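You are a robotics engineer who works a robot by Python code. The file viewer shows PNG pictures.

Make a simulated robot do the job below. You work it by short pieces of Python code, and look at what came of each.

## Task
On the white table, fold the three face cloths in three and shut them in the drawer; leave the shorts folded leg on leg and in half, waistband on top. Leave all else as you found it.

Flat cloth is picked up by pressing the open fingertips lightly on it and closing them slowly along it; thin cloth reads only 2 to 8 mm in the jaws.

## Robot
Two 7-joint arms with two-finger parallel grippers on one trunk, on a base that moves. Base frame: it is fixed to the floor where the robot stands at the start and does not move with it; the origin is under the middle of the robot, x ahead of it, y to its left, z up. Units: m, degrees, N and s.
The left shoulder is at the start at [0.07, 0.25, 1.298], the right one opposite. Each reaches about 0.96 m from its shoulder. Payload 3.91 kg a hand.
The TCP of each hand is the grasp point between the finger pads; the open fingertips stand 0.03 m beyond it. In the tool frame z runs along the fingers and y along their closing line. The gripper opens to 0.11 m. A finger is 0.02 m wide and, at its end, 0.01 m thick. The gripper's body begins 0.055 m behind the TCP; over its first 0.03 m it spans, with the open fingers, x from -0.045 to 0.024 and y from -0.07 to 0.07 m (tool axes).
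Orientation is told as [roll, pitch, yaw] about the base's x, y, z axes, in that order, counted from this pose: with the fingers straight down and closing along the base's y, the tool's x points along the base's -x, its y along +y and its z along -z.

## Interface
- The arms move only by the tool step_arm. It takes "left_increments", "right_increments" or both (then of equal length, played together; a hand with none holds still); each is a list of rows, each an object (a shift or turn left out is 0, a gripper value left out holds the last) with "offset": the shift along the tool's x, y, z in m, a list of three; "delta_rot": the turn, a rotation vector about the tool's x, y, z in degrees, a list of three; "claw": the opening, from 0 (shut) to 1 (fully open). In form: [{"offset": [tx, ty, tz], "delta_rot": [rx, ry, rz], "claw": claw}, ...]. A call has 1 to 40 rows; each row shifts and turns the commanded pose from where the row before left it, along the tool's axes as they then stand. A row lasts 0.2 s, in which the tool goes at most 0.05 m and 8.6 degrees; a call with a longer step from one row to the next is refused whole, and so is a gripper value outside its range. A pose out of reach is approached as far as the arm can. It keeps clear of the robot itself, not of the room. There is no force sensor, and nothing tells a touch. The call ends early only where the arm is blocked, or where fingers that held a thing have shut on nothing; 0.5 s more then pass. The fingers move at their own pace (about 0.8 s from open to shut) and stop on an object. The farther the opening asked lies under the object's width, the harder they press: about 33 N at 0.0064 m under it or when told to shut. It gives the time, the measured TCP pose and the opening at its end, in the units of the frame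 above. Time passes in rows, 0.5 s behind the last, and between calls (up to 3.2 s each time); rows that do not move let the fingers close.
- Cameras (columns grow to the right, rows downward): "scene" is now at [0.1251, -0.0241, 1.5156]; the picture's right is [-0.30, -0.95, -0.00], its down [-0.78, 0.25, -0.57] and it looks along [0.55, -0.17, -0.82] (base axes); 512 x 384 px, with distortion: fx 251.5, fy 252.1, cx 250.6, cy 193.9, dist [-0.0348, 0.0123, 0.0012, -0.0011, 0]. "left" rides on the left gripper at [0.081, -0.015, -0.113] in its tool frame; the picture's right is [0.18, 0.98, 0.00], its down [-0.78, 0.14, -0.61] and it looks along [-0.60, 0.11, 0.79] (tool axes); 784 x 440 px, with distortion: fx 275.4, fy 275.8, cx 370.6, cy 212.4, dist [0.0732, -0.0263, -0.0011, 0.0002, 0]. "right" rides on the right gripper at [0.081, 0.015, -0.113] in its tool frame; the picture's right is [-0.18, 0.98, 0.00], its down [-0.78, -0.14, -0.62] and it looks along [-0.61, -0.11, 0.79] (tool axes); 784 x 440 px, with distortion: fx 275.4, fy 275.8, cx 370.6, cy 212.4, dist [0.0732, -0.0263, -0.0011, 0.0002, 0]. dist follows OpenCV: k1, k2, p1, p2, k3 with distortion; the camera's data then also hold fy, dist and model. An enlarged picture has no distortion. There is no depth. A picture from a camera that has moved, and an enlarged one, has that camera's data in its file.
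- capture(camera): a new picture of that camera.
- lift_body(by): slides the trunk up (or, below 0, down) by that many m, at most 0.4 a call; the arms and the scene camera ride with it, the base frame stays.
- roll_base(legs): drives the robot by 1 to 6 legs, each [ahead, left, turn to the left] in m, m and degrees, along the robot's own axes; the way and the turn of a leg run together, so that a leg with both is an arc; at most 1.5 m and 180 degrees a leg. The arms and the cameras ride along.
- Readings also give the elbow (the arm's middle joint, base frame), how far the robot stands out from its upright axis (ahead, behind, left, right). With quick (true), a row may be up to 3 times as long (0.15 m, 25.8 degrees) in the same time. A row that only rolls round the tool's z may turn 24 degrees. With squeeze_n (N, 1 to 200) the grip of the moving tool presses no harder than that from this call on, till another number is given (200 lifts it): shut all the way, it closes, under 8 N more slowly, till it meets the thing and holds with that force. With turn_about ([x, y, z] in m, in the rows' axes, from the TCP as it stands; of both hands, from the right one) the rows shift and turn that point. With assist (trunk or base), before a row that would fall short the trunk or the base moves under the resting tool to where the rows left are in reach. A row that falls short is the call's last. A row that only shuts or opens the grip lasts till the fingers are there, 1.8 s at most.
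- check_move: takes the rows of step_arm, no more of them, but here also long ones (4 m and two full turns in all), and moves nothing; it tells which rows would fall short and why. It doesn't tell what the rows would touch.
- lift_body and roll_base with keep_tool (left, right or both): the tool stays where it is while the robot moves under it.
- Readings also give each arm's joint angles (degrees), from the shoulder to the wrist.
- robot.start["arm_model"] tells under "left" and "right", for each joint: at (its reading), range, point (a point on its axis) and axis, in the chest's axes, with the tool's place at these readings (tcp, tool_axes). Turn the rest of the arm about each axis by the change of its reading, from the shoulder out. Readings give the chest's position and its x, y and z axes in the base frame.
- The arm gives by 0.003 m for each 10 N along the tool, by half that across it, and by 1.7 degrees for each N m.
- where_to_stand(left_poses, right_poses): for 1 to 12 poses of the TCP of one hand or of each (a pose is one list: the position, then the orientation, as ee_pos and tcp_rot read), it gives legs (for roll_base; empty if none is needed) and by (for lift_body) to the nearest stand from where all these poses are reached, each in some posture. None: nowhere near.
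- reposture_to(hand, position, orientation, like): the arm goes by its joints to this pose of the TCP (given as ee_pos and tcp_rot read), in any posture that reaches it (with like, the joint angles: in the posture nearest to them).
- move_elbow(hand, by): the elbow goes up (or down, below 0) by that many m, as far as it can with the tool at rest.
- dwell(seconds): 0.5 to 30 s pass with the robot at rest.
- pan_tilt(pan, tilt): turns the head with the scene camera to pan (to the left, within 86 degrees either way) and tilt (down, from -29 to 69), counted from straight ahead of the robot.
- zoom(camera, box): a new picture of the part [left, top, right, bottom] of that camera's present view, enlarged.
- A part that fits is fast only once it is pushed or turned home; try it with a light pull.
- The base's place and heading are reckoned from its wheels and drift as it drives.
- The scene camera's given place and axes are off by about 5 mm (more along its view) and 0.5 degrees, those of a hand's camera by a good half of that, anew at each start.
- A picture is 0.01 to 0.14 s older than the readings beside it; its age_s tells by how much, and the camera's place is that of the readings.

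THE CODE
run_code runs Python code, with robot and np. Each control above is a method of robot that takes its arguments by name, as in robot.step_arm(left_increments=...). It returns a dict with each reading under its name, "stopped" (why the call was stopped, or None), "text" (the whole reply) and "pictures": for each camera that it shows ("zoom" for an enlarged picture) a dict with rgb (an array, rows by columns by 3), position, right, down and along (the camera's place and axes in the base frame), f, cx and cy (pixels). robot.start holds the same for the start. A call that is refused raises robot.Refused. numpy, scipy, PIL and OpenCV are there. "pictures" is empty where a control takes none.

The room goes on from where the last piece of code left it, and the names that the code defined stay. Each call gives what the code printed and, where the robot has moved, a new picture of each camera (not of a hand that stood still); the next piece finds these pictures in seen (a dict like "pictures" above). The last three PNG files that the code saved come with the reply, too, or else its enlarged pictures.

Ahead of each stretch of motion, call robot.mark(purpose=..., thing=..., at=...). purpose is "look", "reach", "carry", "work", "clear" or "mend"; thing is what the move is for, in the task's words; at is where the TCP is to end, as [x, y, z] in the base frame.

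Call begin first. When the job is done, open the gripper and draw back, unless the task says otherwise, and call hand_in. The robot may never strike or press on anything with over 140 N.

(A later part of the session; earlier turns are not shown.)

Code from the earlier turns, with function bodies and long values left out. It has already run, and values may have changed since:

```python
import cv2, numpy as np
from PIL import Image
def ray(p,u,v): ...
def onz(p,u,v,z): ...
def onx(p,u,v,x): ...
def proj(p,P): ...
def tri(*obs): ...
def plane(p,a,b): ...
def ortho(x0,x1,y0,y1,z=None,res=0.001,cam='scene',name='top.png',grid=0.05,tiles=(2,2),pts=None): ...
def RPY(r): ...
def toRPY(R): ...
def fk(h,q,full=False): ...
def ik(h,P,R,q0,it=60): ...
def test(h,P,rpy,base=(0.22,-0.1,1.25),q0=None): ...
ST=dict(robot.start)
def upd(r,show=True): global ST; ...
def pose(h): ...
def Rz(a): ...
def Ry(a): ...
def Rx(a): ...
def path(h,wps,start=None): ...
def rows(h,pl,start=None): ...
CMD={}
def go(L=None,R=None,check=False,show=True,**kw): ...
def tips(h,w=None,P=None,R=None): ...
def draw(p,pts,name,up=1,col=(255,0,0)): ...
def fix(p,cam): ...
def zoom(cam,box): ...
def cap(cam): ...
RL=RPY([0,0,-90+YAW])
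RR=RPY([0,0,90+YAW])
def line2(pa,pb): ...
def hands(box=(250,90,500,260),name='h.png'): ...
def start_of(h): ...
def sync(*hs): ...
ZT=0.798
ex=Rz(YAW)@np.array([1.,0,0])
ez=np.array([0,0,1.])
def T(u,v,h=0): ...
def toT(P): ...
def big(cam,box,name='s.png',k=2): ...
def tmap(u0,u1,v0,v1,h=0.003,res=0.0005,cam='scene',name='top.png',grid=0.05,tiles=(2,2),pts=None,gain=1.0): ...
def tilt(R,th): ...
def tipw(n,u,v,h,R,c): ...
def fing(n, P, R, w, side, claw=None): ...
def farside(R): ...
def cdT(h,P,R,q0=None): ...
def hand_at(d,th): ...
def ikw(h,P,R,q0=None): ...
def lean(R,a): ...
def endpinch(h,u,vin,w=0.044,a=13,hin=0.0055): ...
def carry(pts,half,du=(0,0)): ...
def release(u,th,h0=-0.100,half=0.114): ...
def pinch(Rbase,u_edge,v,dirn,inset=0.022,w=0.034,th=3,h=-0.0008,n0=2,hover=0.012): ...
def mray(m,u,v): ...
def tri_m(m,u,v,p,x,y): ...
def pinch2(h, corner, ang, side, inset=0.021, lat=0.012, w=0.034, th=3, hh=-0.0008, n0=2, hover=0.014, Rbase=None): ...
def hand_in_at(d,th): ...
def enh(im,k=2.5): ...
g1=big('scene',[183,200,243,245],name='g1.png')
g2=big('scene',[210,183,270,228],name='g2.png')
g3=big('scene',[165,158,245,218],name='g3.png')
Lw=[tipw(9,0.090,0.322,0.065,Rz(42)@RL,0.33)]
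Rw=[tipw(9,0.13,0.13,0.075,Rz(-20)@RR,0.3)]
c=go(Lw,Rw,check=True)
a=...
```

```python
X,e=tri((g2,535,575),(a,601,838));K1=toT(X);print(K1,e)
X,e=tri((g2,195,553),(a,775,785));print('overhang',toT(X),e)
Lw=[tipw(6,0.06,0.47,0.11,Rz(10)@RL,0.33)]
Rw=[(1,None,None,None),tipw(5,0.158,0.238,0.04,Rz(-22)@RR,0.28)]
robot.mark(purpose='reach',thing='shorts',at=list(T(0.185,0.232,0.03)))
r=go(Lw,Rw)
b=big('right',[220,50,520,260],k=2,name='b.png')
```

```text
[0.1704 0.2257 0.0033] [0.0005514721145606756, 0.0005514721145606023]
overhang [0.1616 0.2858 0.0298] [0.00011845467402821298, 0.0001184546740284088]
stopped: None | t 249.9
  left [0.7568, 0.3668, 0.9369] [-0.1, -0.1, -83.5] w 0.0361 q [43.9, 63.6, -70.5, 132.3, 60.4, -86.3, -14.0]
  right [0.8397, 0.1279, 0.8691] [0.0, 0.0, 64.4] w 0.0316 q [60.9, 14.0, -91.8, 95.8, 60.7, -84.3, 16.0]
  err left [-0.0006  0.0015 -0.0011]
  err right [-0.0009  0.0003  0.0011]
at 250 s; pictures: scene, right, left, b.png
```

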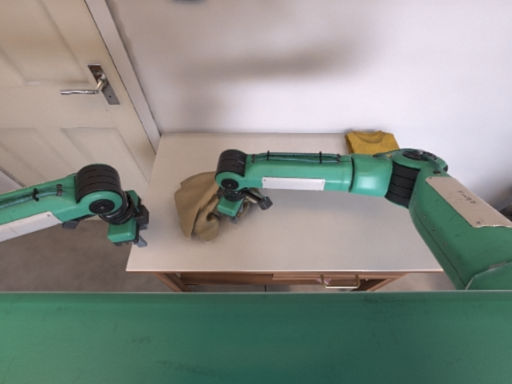

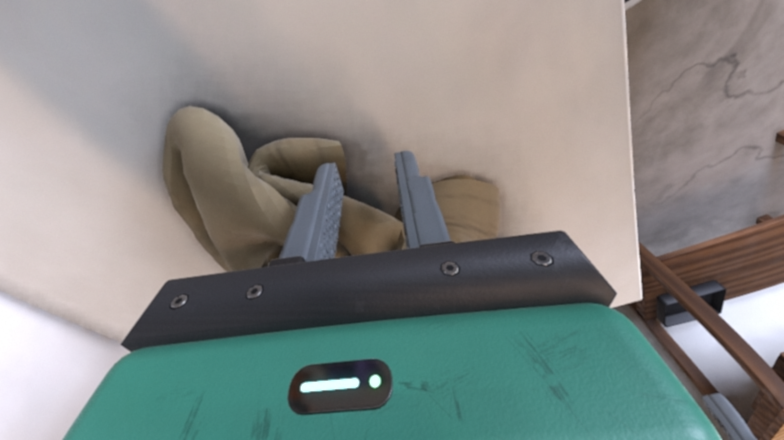

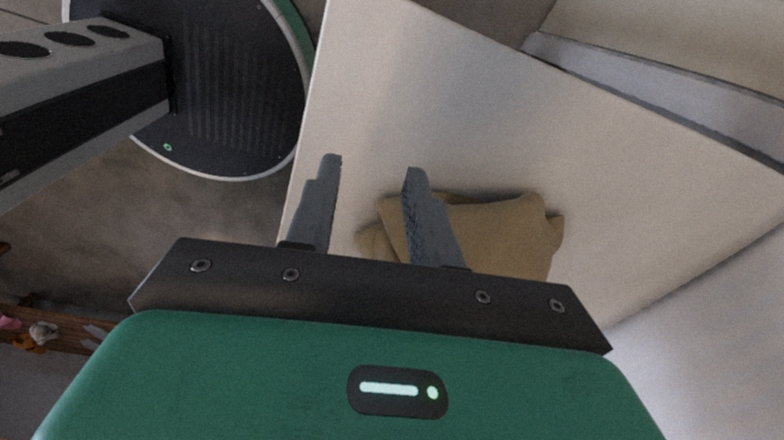

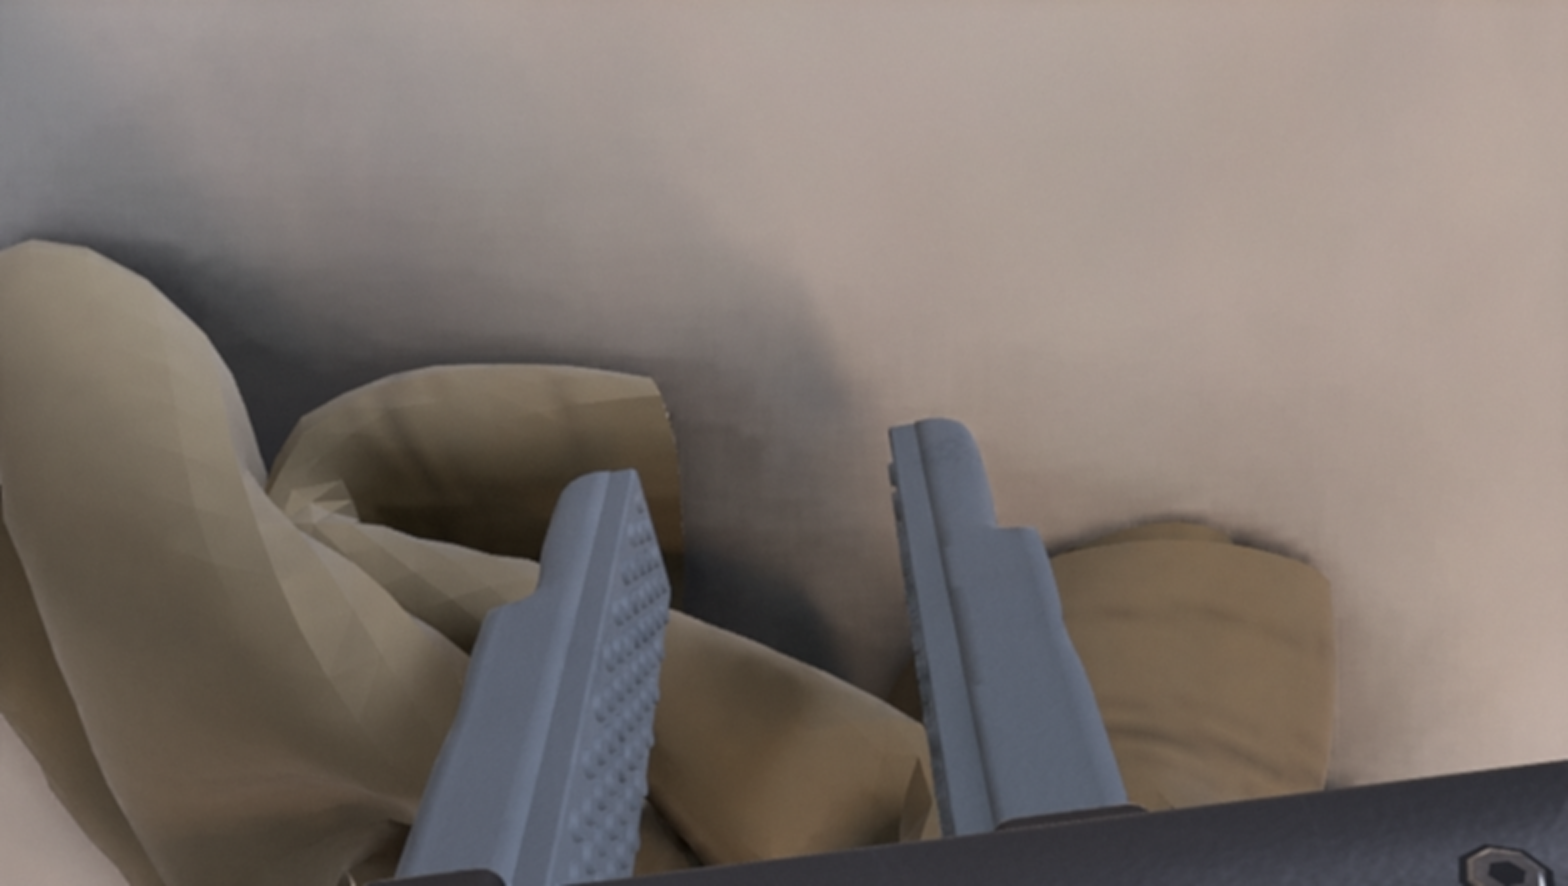

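```python
print(toT(onz(b,654,378,ZT+0.004)),toT(onz(b,684,550,ZT+0.004)))
Rw=pinch2('right',(0.1705,0.2255),-22,1,inset=0.022,lat=0.011,w=0.032,th=1.5,hh=-0.001,hover=0.010)
din=Rz(-22)@ex
Rw=[(2,Rw[0][1]-0.014*din+0.006*ez,Rw[0][2],Rw[0][3])]+Rw
r=go(None,Rw)
b=big('right',[250,90,500,260],k=1,name='b.png')
```

```text
[0.1711 0.2258 0.004 ] [0.1854 0.2544 0.004 ]
stopped: None | t 252.6
  left [0.7566, 0.3667, 0.9369] [-0.1, -0.1, -83.6] w 0.0361 q [43.9, 63.5, -70.5, 132.3, 60.4, -86.3, -14.1]
  right [0.8729, 0.1175, 0.8325] [-1.6, -0.4, 64.6] w 0.0062 q [59.4, 13.4, -92.5, 88.2, 58.3, -80.0, 10.6]
  err right [-0.0015  0.0015  0.0046]
at 253 s; pictures: scene, right, b.png
```

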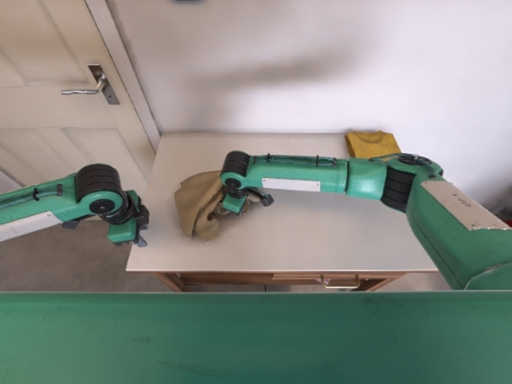

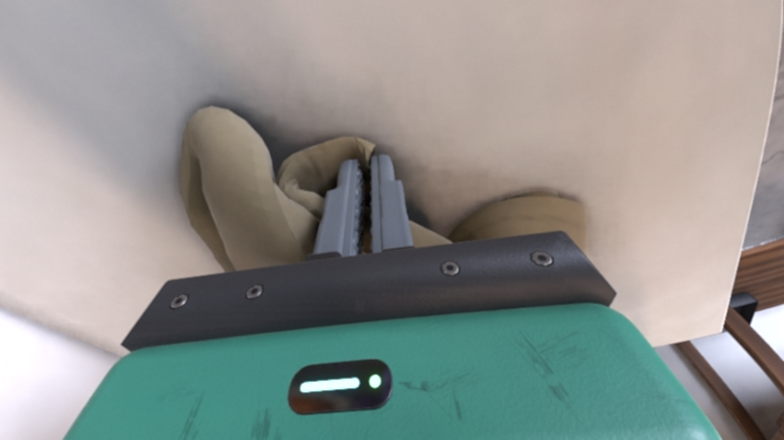

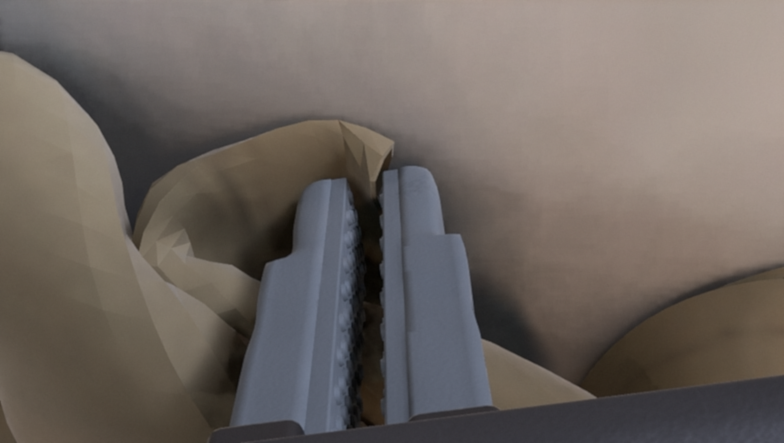

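```python
Rw=[tipw(3,0.165,0.205,0.045,Rz(-20)@RR,0),tipw(4,0.165,0.165,0.17,Rz(-12)@RR,0),tipw(6,0.23,0.16,0.37,RR,0)]
c=go(None,Rw,check=True)
if 'every row' in c['text']:
    robot.mark(purpose='work',thing='shorts',at=list(Rw[-1][1]))
    r=go(None,Rw)
    s=big('scene',[160,70,360,250])
```

```text
maxstep 0.038 2.0 every row is in reach
stopped: None | t 255.8
  left [0.757, 0.3658, 0.9373] [-0.1, -0.1, -83.6] w 0.0361 q [44.9, 63.8, -71.7, 132.4, 60.6, -85.9, -13.8]
  right [0.906, 0.0449, 1.1991] [0.0, -0.1, 86.4] w 0.0018 q [92.8, 23.9, -79.6, 100.9, 94.6, -100.6, -12.1]
  err right [-0.0016 -0.0003  0.0011]
at 256 s; pictures: scene, right, s.png
```

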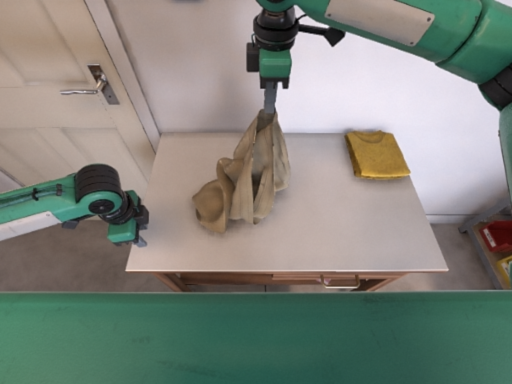

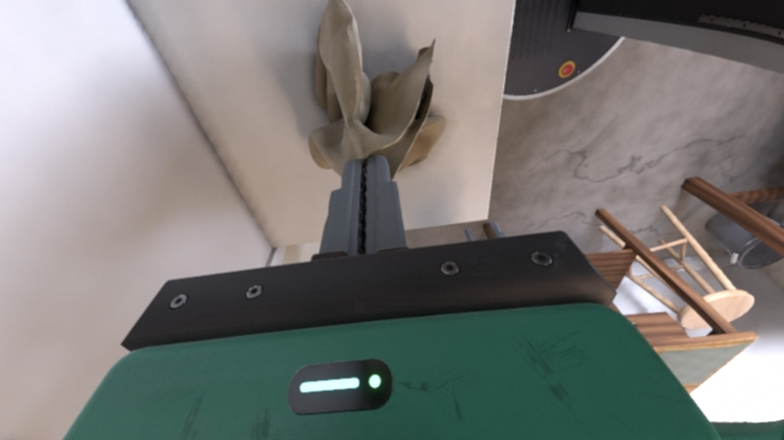

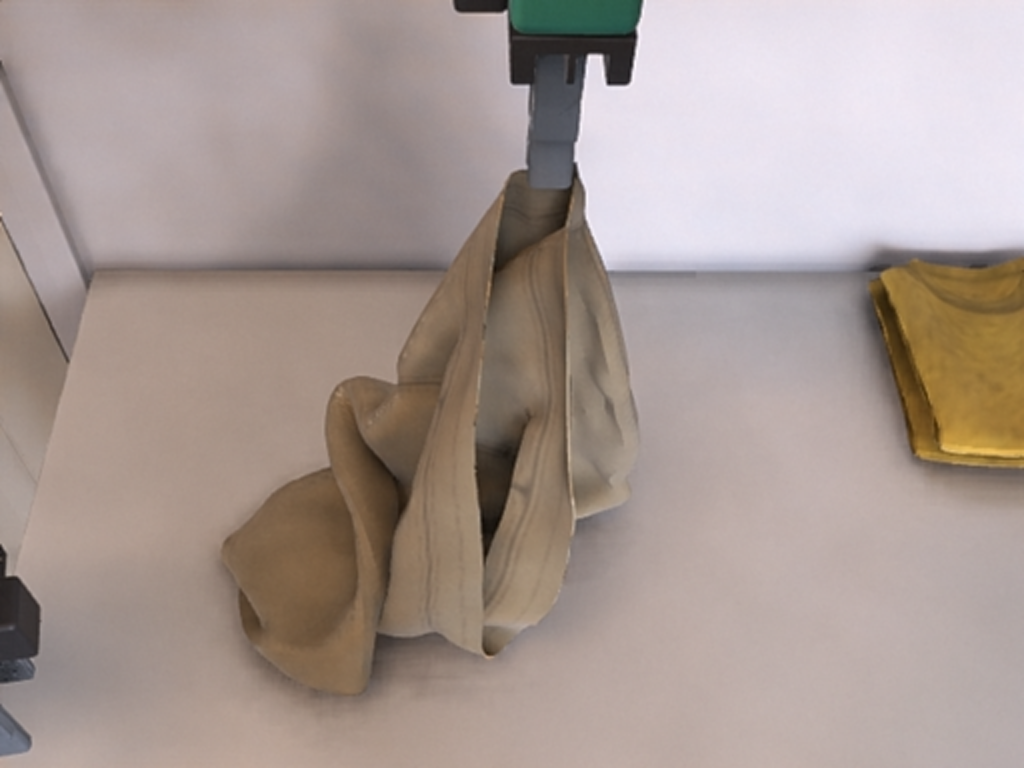

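```python
g1=big('scene',[240,100,300,145],name='g1.png');Image.fromarray(enh(g1['rgb'],1.5)).save('g1.png')
g2=big('scene',[222,180,292,232],name='g2.png');Image.fromarray(enh(g2['rgb'],1.5)).save('g2.png')
b=big('right',[270,0,500,190],k=2,name='b.png')
```

```text
at 257 s; pictures: g1.png, g2.png, b.png
```

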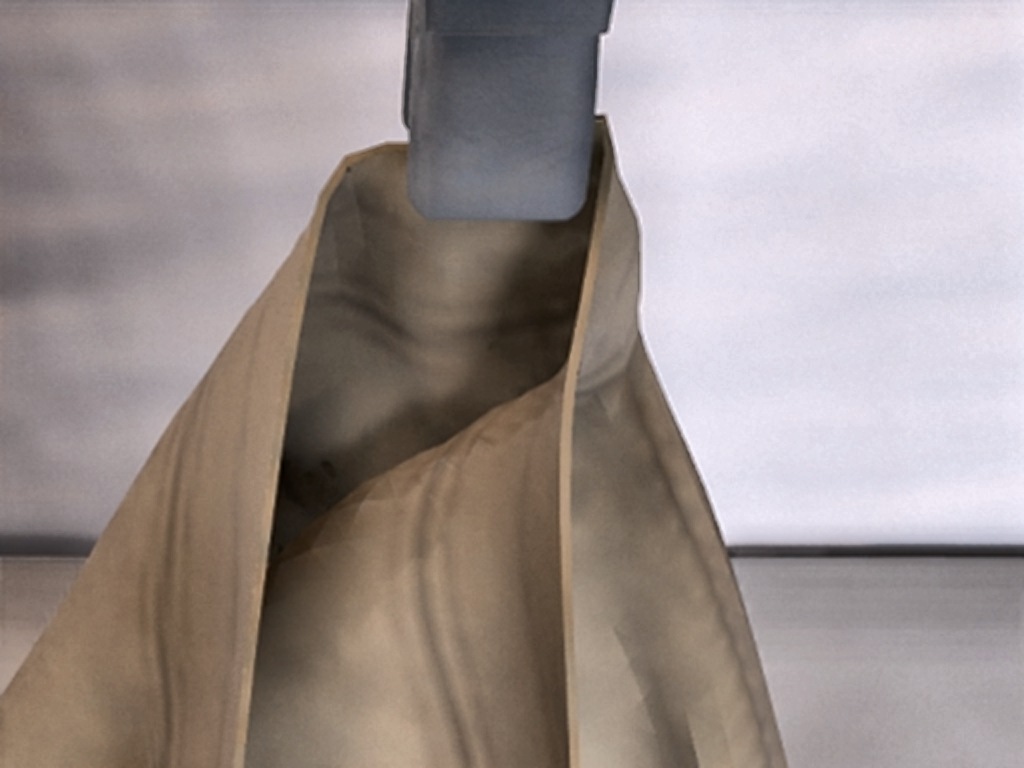

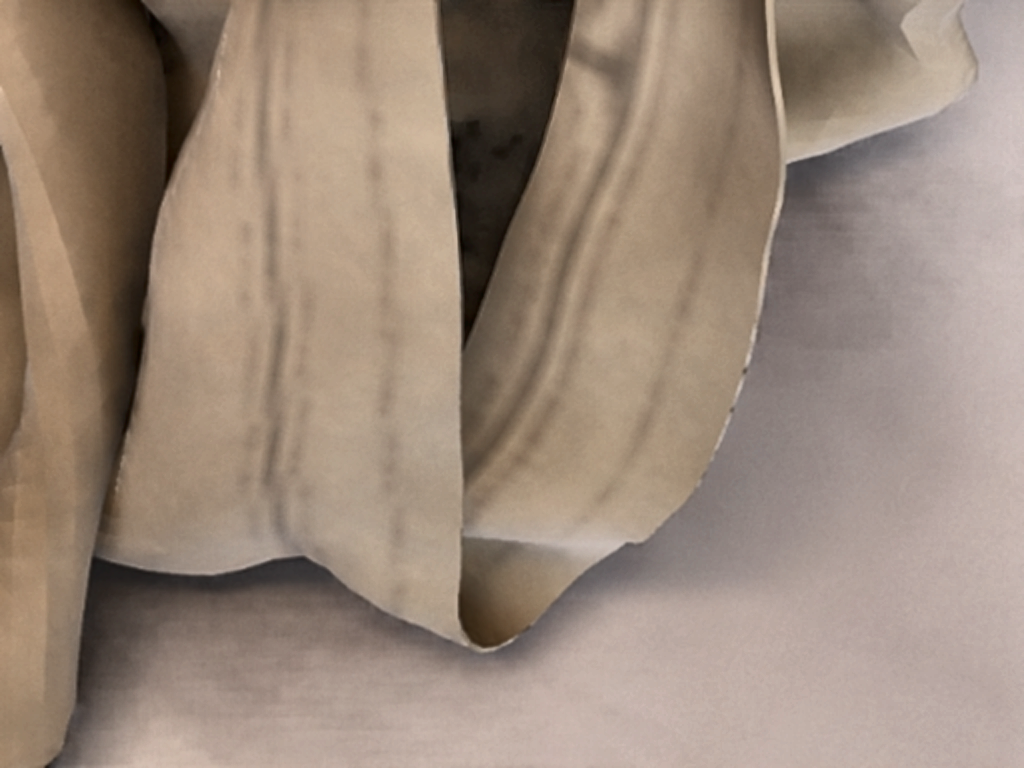

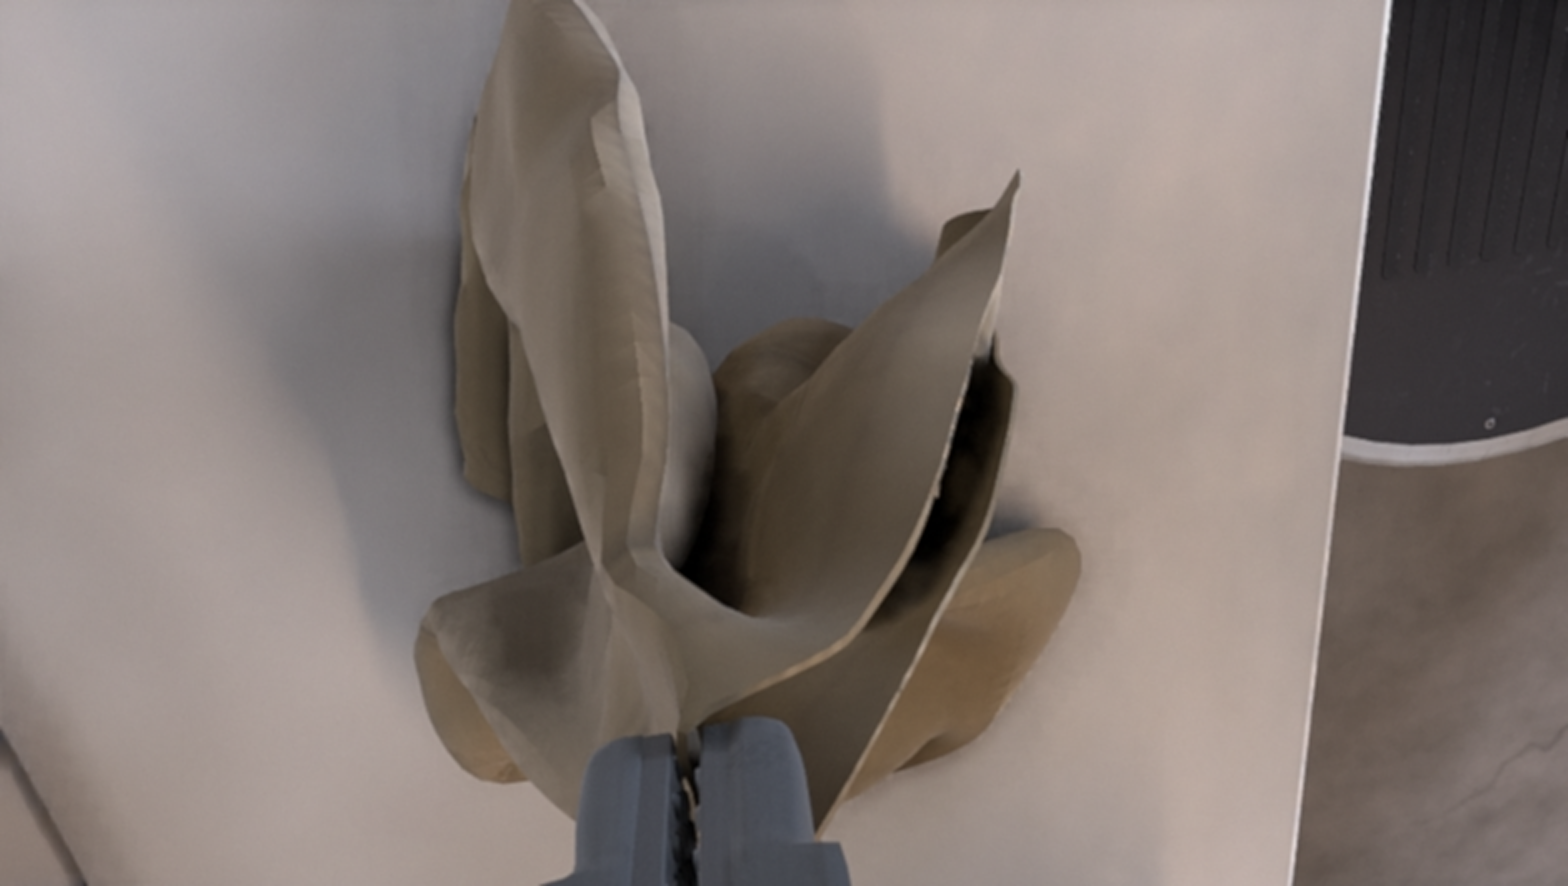

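```python
X,e=tri((g2,485,650),(b,1015,385));K2=toT(X);print(K2,e,np.linalg.norm(K2-np.array([0.23,0.16,0.37])))
X,e=tri((g2,705,480),(b,1018,172));print(toT(X),e)
Rw=[tipw(3,0.20,0.085,0.335,RR,0),tipw(4,0.155,-0.03,0.22,RR,0),tipw(3,0.13,-0.10,0.11,RR,0)]
c=go(None,Rw,check=True)
if 'every row' in c['text']:
    r=go(None,Rw)
    m=tmap(-0.02,0.50,-0.2,0.5,res=0.0007)
```

```text
[0.1304 0.1944 0.0486] [0.0129967899319498, 0.012996789931949903] 0.3382037993118931
[0.1396 0.1411 0.0909] [0.0003959358699491923, 0.0003959358699491675]
maxstep 0.045 0.0 every row is in reach
stopped: None | t 259.9
  left [0.7564, 0.3651, 0.938] [-0.1, 0.0, -83.6] w 0.0361 q [44.9, 63.7, -71.6, 132.3, 60.7, -85.9, -13.9]
  right [0.79, -0.2089, 0.9378] [0.1, 0.0, 86.7] w 0.0018 q [67.4, 64.4, -92.2, 121.7, 69.3, -76.2, -30.0]
  err right [-0.0015 -0.0009 -0.0002]
at 260 s; pictures: scene, right, top.png
```

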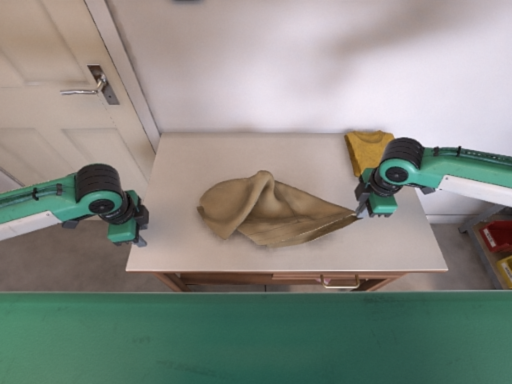

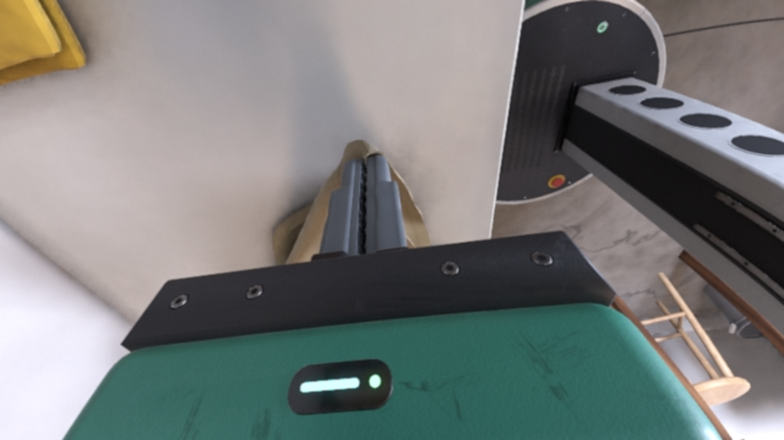

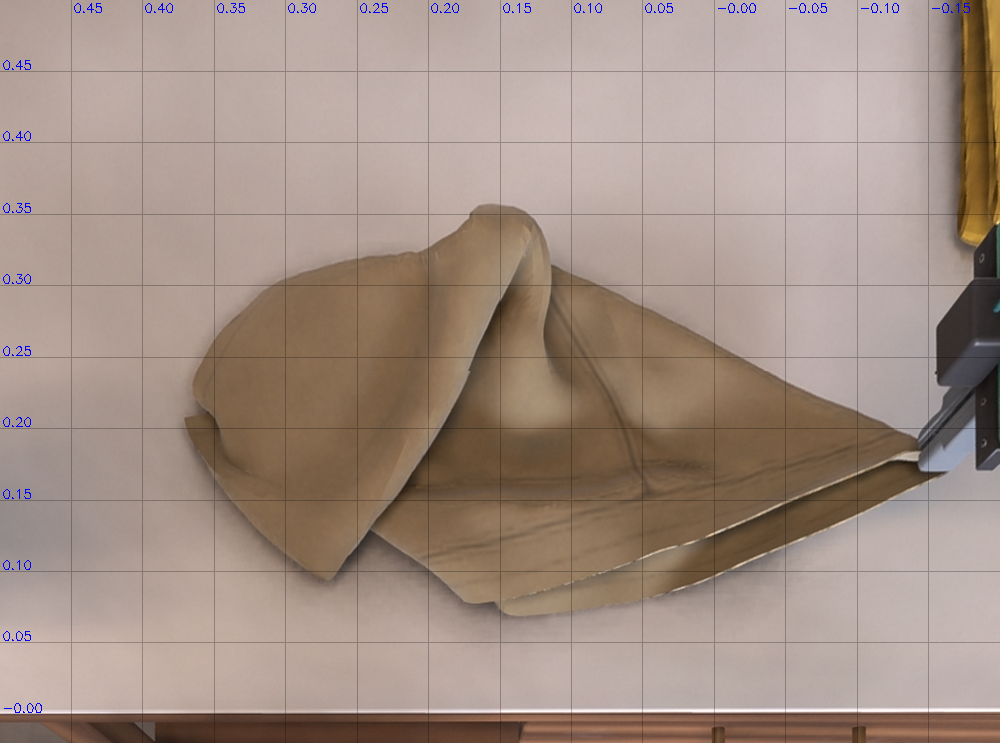

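```python
g=big('scene',[232,205,312,265],name='g.png');Image.fromarray(enh(g['rgb'],2)).save('g.png')
Lw=[tipw(9,0.075,0.170,0.05,Rz(12)@RL,0.40)]
robot.mark(purpose='reach',thing='shorts',at=list(T(0.095,0.165,0.03)))
r=go(Lw,None)
a=big('left',[230,40,530,260],k=2,name='a.png')
```

```text
stopped: None | t 262.8
  left [0.7519, 0.0647, 0.8767] [0.2, 0.0, -82.0] w 0.0451 q [45.5, 15.2, -81.1, 108.9, 47.5, -98.6, 8.1]
  right [0.7902, -0.2087, 0.9382] [0.1, 0.0, 86.7] w 0.0018 q [67.5, 64.4, -92.2, 121.8, 69.3, -76.3, -29.8]
  err left [-0.0016 -0.0003 -0.0013]
at 263 s; pictures: scene, left, g.png, a.png
```

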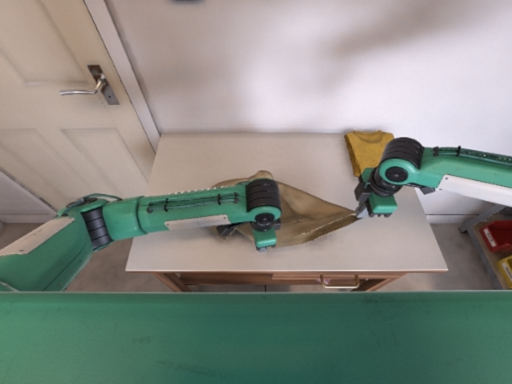

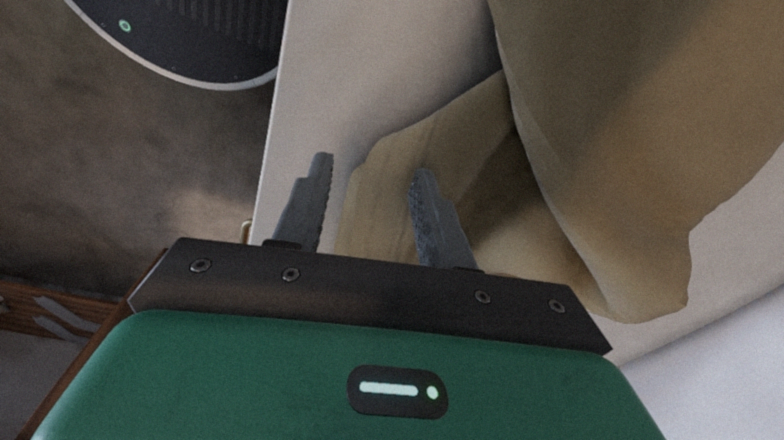

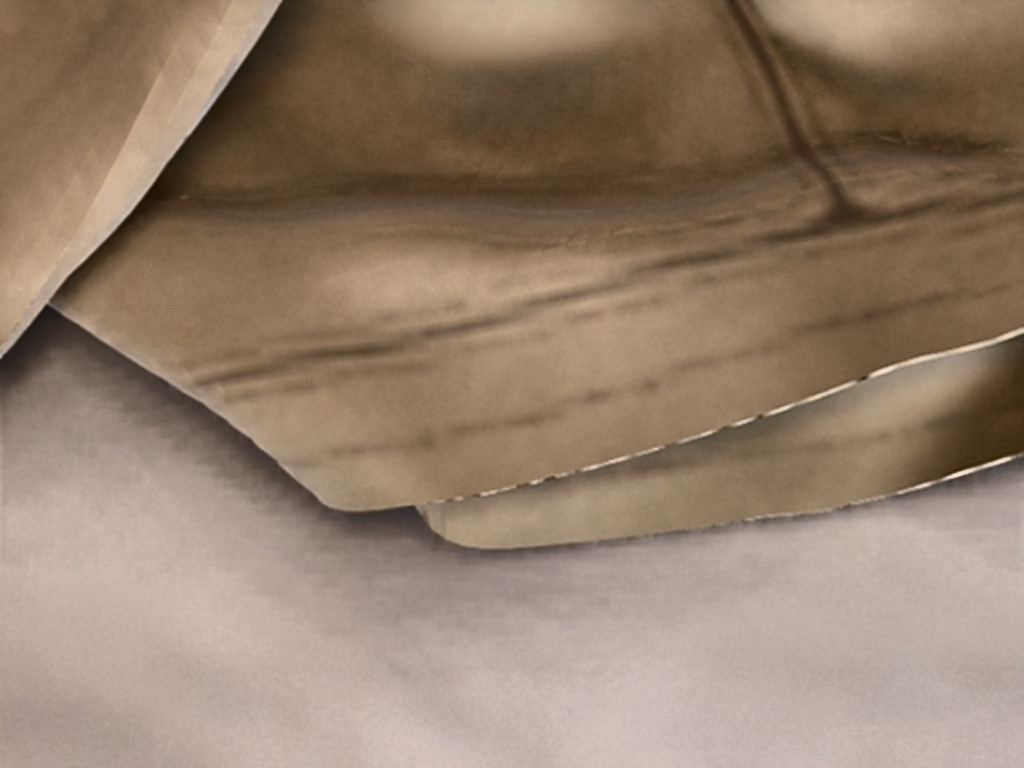

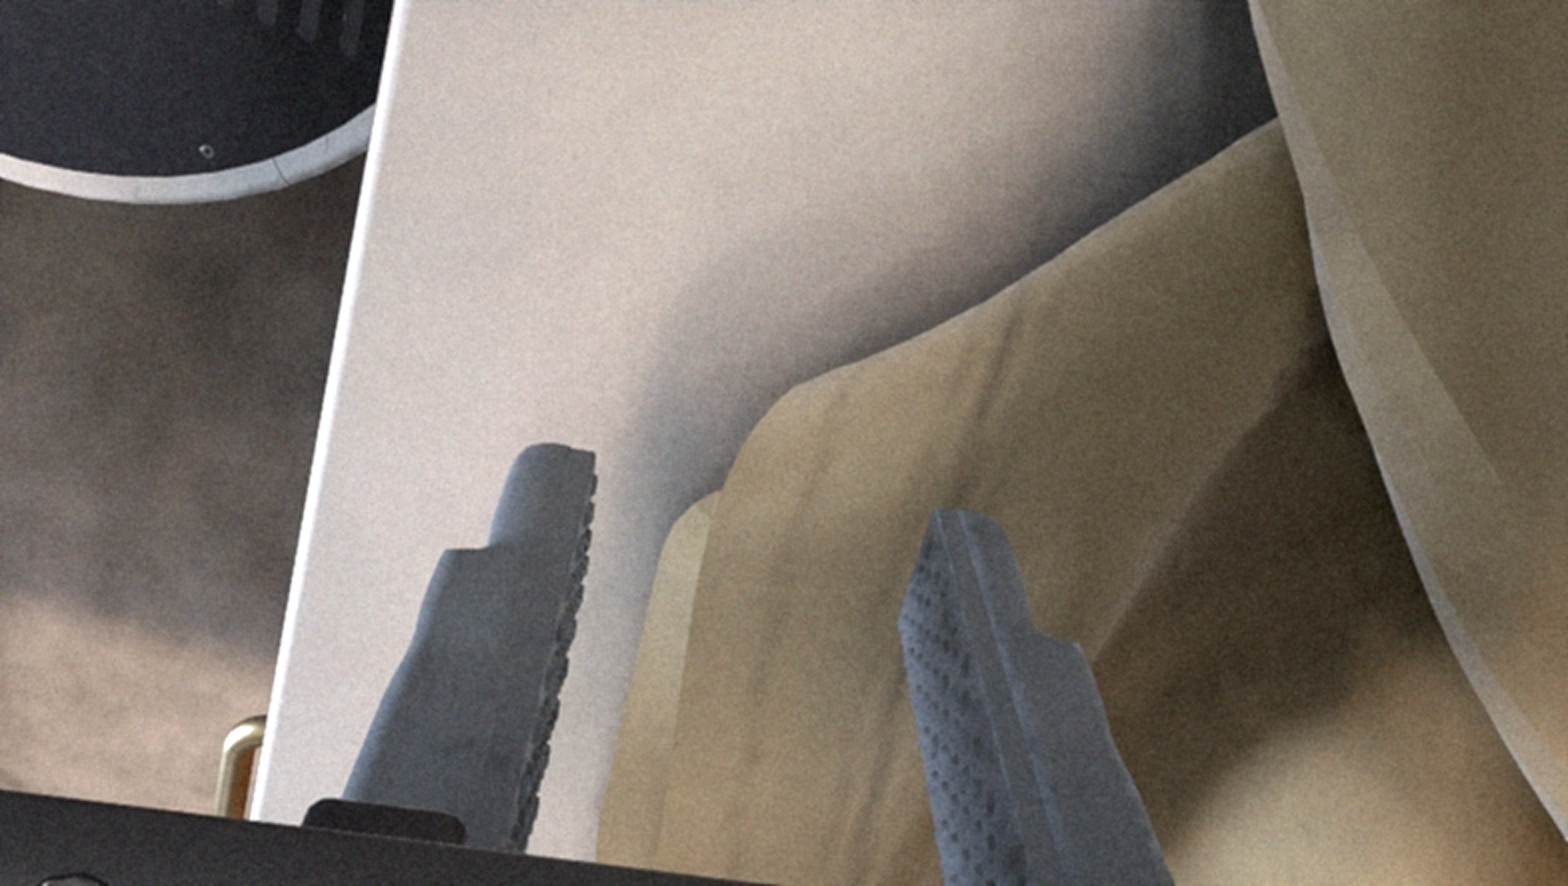

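```python
Rw=[tipw(6,0.125,-0.19,0.115,RR,0)]
Lw=[tipw(6,0.075,0.140,0.055,Rz(8)@RL,0.36)]
robot.mark(purpose='work',thing='shorts',at=list(Rw[-1][1]))
r=go(Lw,Rw)
a=big('left',[200,20,560,260],k=2,name='a.png')
```

```text
stopped: None | t 264.5
  left [0.7507, 0.0347, 0.8817] [-0.2, 0.2, -85.8] w 0.0391 q [46.7, 11.0, -81.8, 105.6, 48.5, -99.2, 5.5]
  right [0.7803, -0.2993, 0.9429] [0.2, 0.0, 86.7] w 0.0018 q [66.6, 75.5, -90.6, 119.1, 72.9, -72.9, -43.6]
  err left [-0.0009 -0.0003 -0.0013]
  err right [-0.0005 -0.0018 -0.0001]
at 265 s; pictures: scene, right, left, a.png
```

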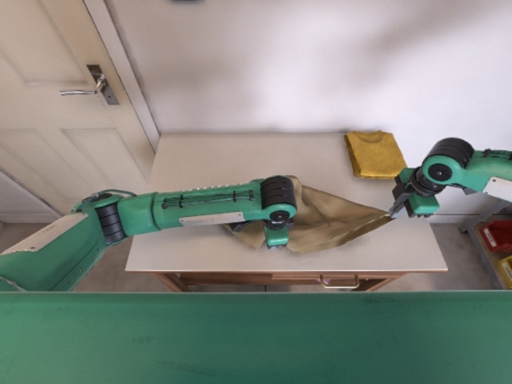

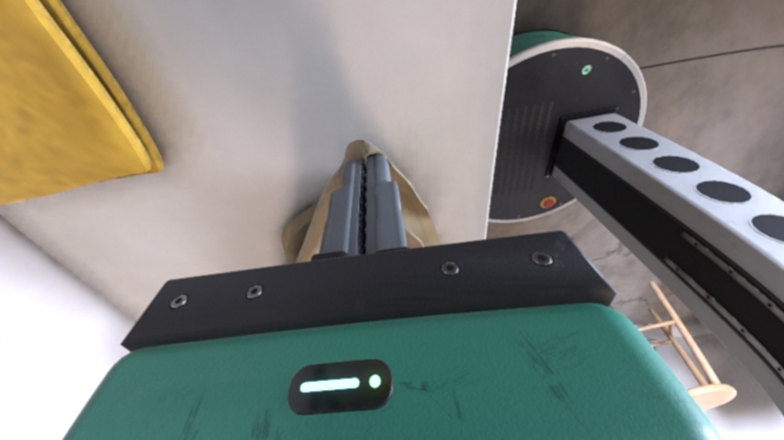

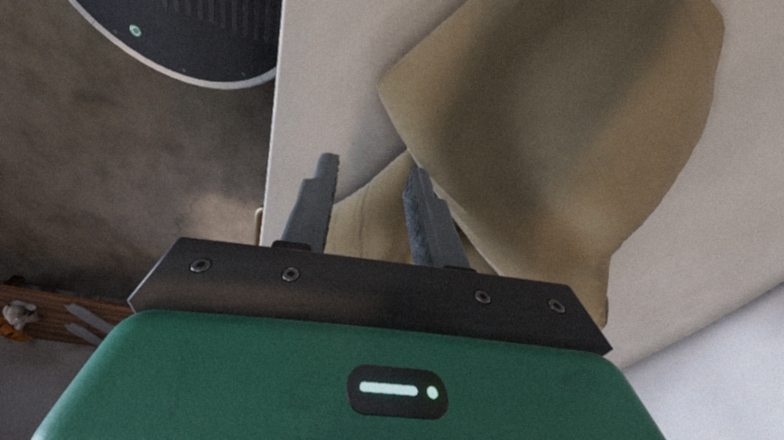

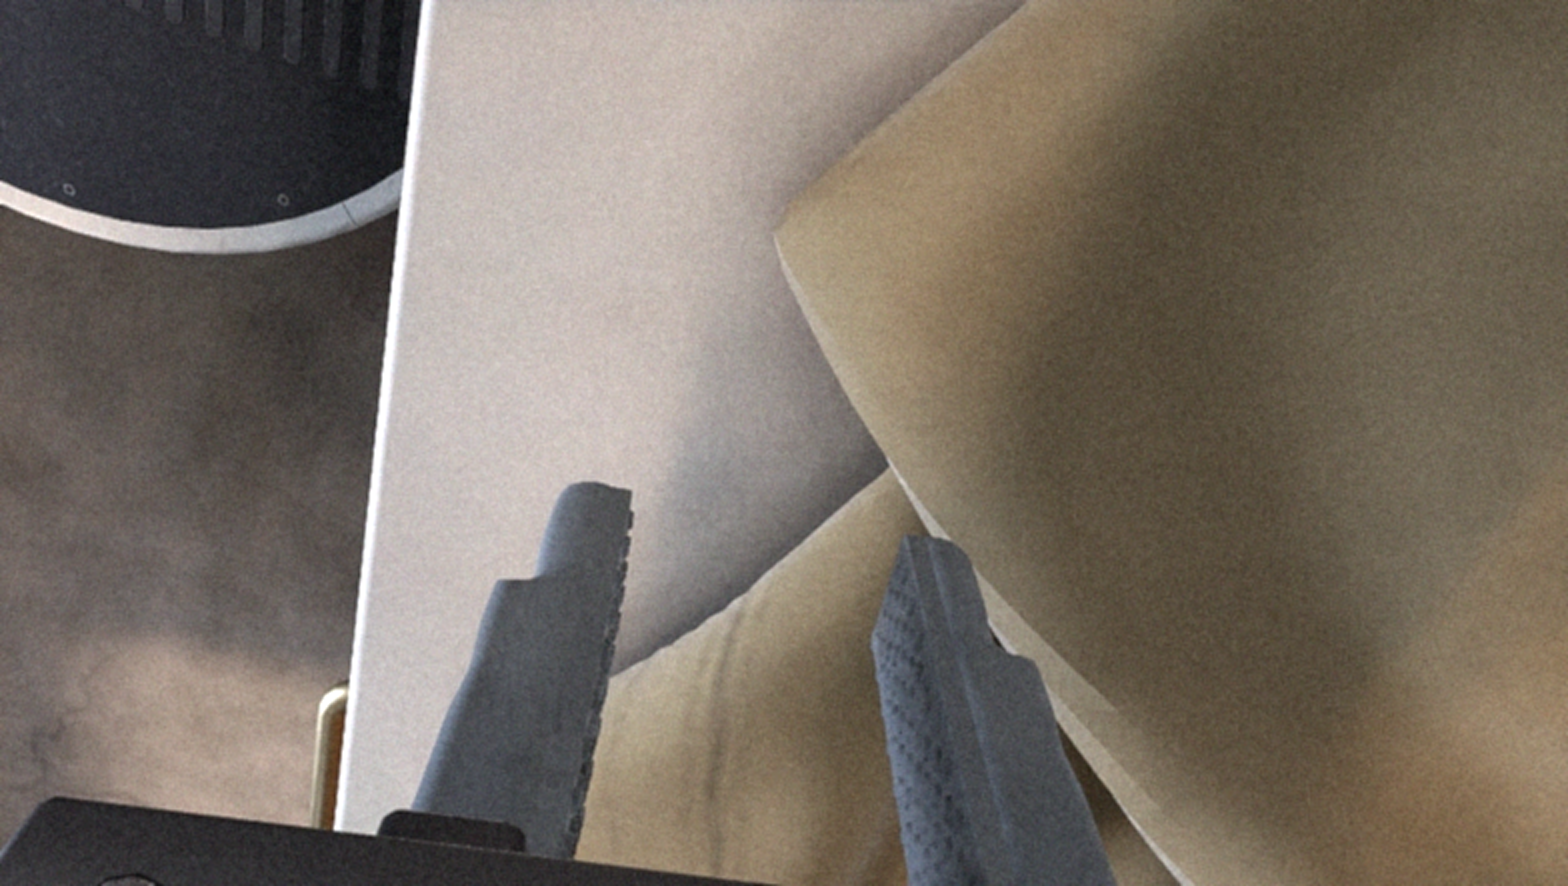

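```python
print(toT(onz(a,745,595,ZT+0.01)),toT(onz(a,612,675,ZT+0.008)),toT(onz(a,888,467,ZT+0.015)))
g=big('scene',[262,215,342,275],name='g.png');Image.fromarray(enh(g['rgb'],2)).save('g.png')
```

```text
[0.0814 0.1091 0.01  ] [0.06  0.079 0.008] [0.0973 0.1467 0.015 ]
at 265 s; pictures: g.png
```

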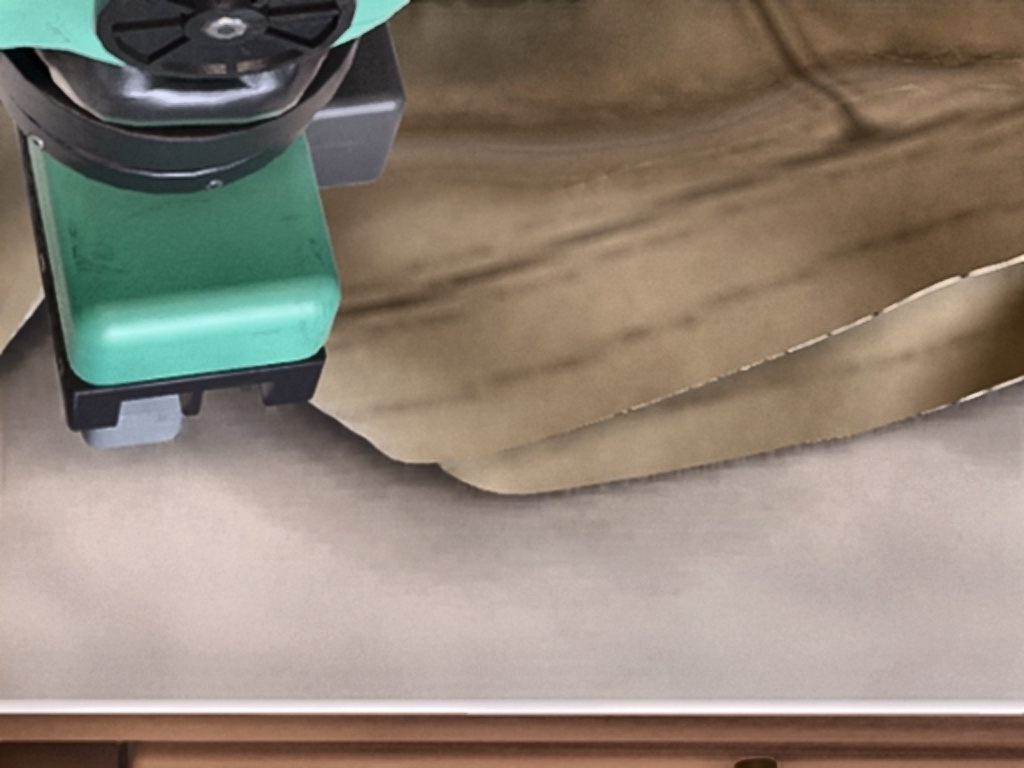

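```python
g=big('scene',[0,0,512,384],'sc.png',2)
hands([0,0,784,440])
print(CMD)
```

```text
{'left': (array([0.7516, 0.035 , 0.883 ]), array([[-0.0767,  0.9971, -0.    ],
       [ 0.9971,  0.0767,  0.    ],
       [ 0.    , -0.    , -1.    ]])), 'right': (array([ 0.7808, -0.2975,  0.943 ]), array([[-0.0628, -0.998 ,  0.    ],
       [-0.998 ,  0.0628,  0.    ],
       [-0.    ,  0.    , -1.    ]]))}
at 265 s; pictures: sc.png, h.png
```

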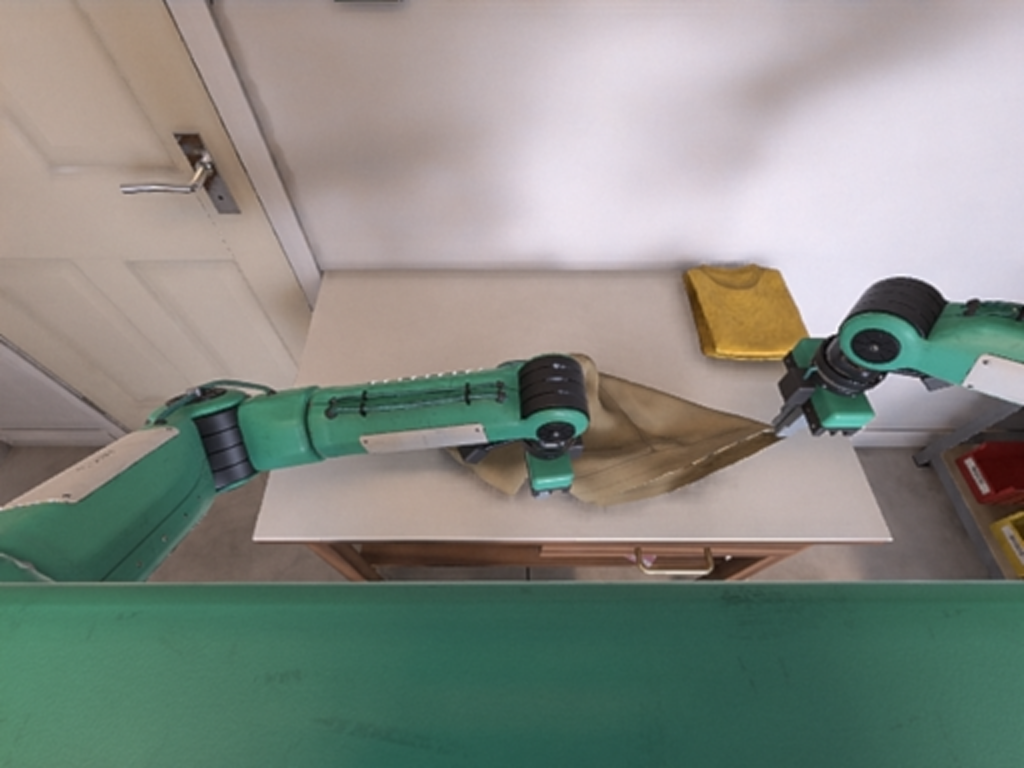

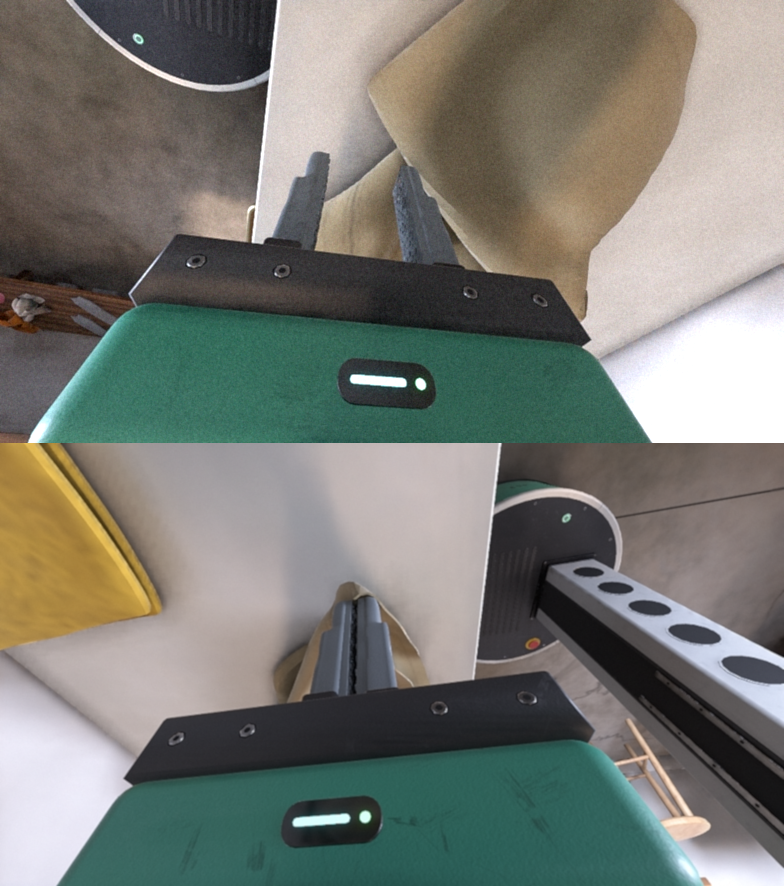

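```python
g=big('scene',[250,170,410,270],'sc.png',2)
print(g['rgb'].shape)
m=tmap(0,0.4,-0.25,0.35,res=0.0006)
```

```text
(768, 1024, 3)
at 265 s; pictures: sc.png, top.png
```

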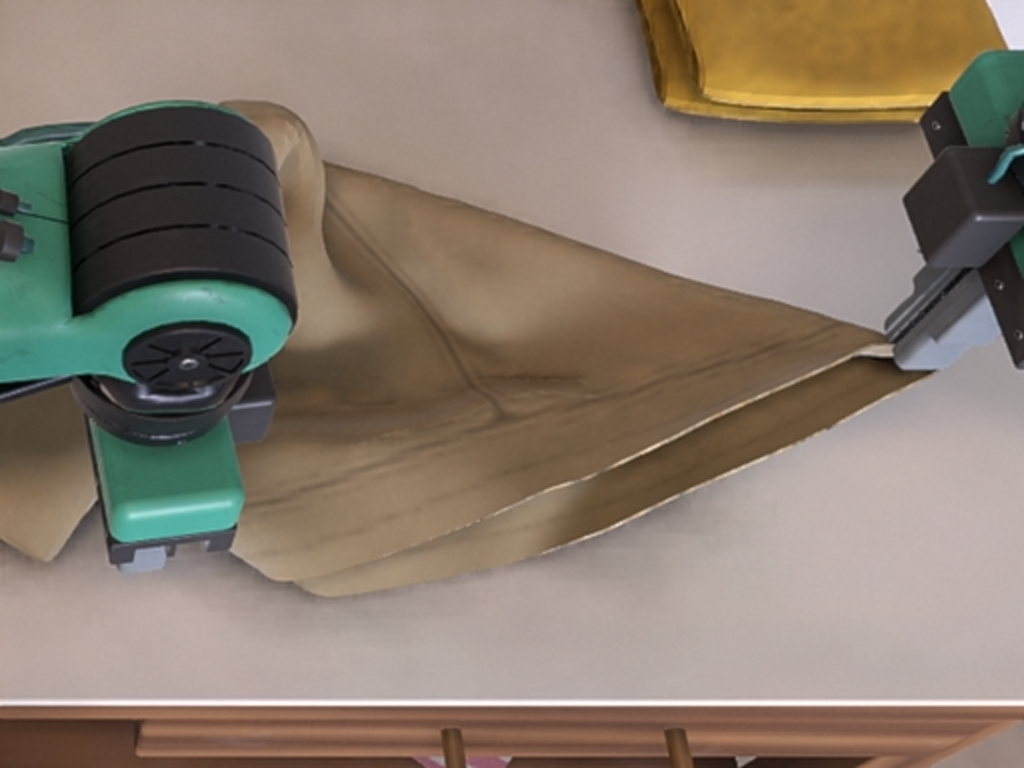

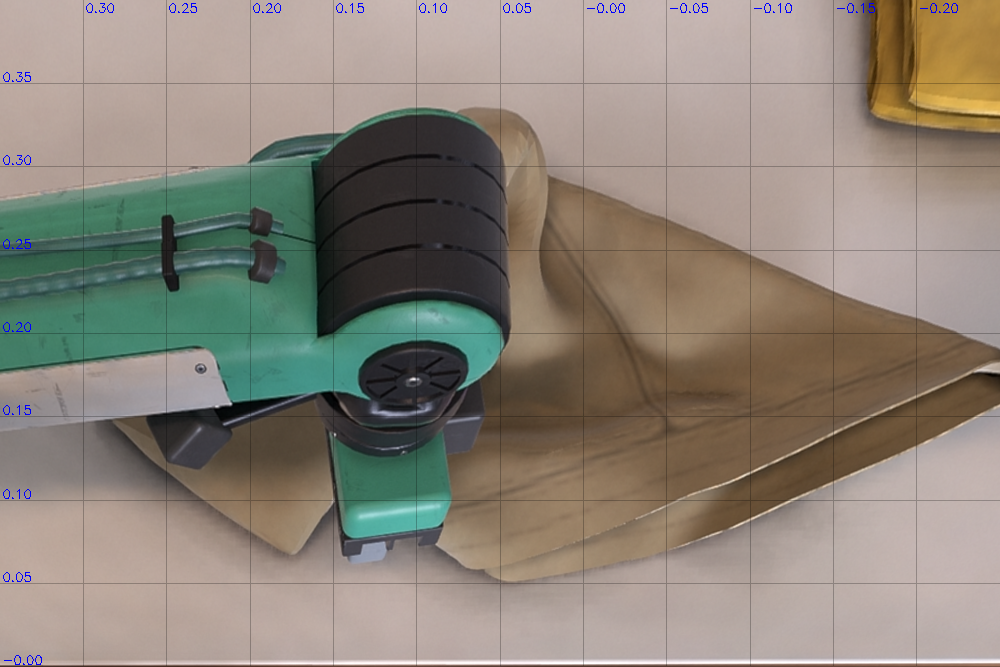

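```python
w=pinch2('left',(0.056,0.068),12,-1,inset=0.022,lat=0.012,w=0.042,th=1.5,hh=-0.001,n0=3,hover=0.018)
for x in w: 
    if x[1] is not None: print(toT(x[1]+0.03*x[2][:,2]).round(4),x[3])
c=go(w,None,check=True)
if 'every row' in c['text']:
    robot.mark(purpose='reach',thing='shorts (left end of the waistband)',at=list(map(float,w[2][1])))
    go(w,None)
    g=big('scene',[250,170,410,270],'sc.png',2);hands((250,90,500,260))
```

```text
[0.0595 0.0565 0.0175] 0.38181818181818183
[ 0.0595  0.0565 -0.0015] 0.38181818181818183
[ 0.0781  0.0604 -0.0001] 0
maxstep 0.044 1.4 every row is in reach
stopped: None | t 267.0
  left [0.7462, -0.0468, 0.8305] [1.5, 0.0, -81.9] w 0.008 q [43.9, -0.4, -84.9, 90.0, 42.2, -94.0, 7.9]
  right [0.7798, -0.2991, 0.9427] [0.2, 0.0, 86.7] w 0.0018 q [66.6, 75.3, -90.7, 119.1, 72.9, -72.9, -43.6]
  err left [-0.0027 -0.0021  0.0026]
at 267 s; pictures: scene, left, sc.png, h.png
```

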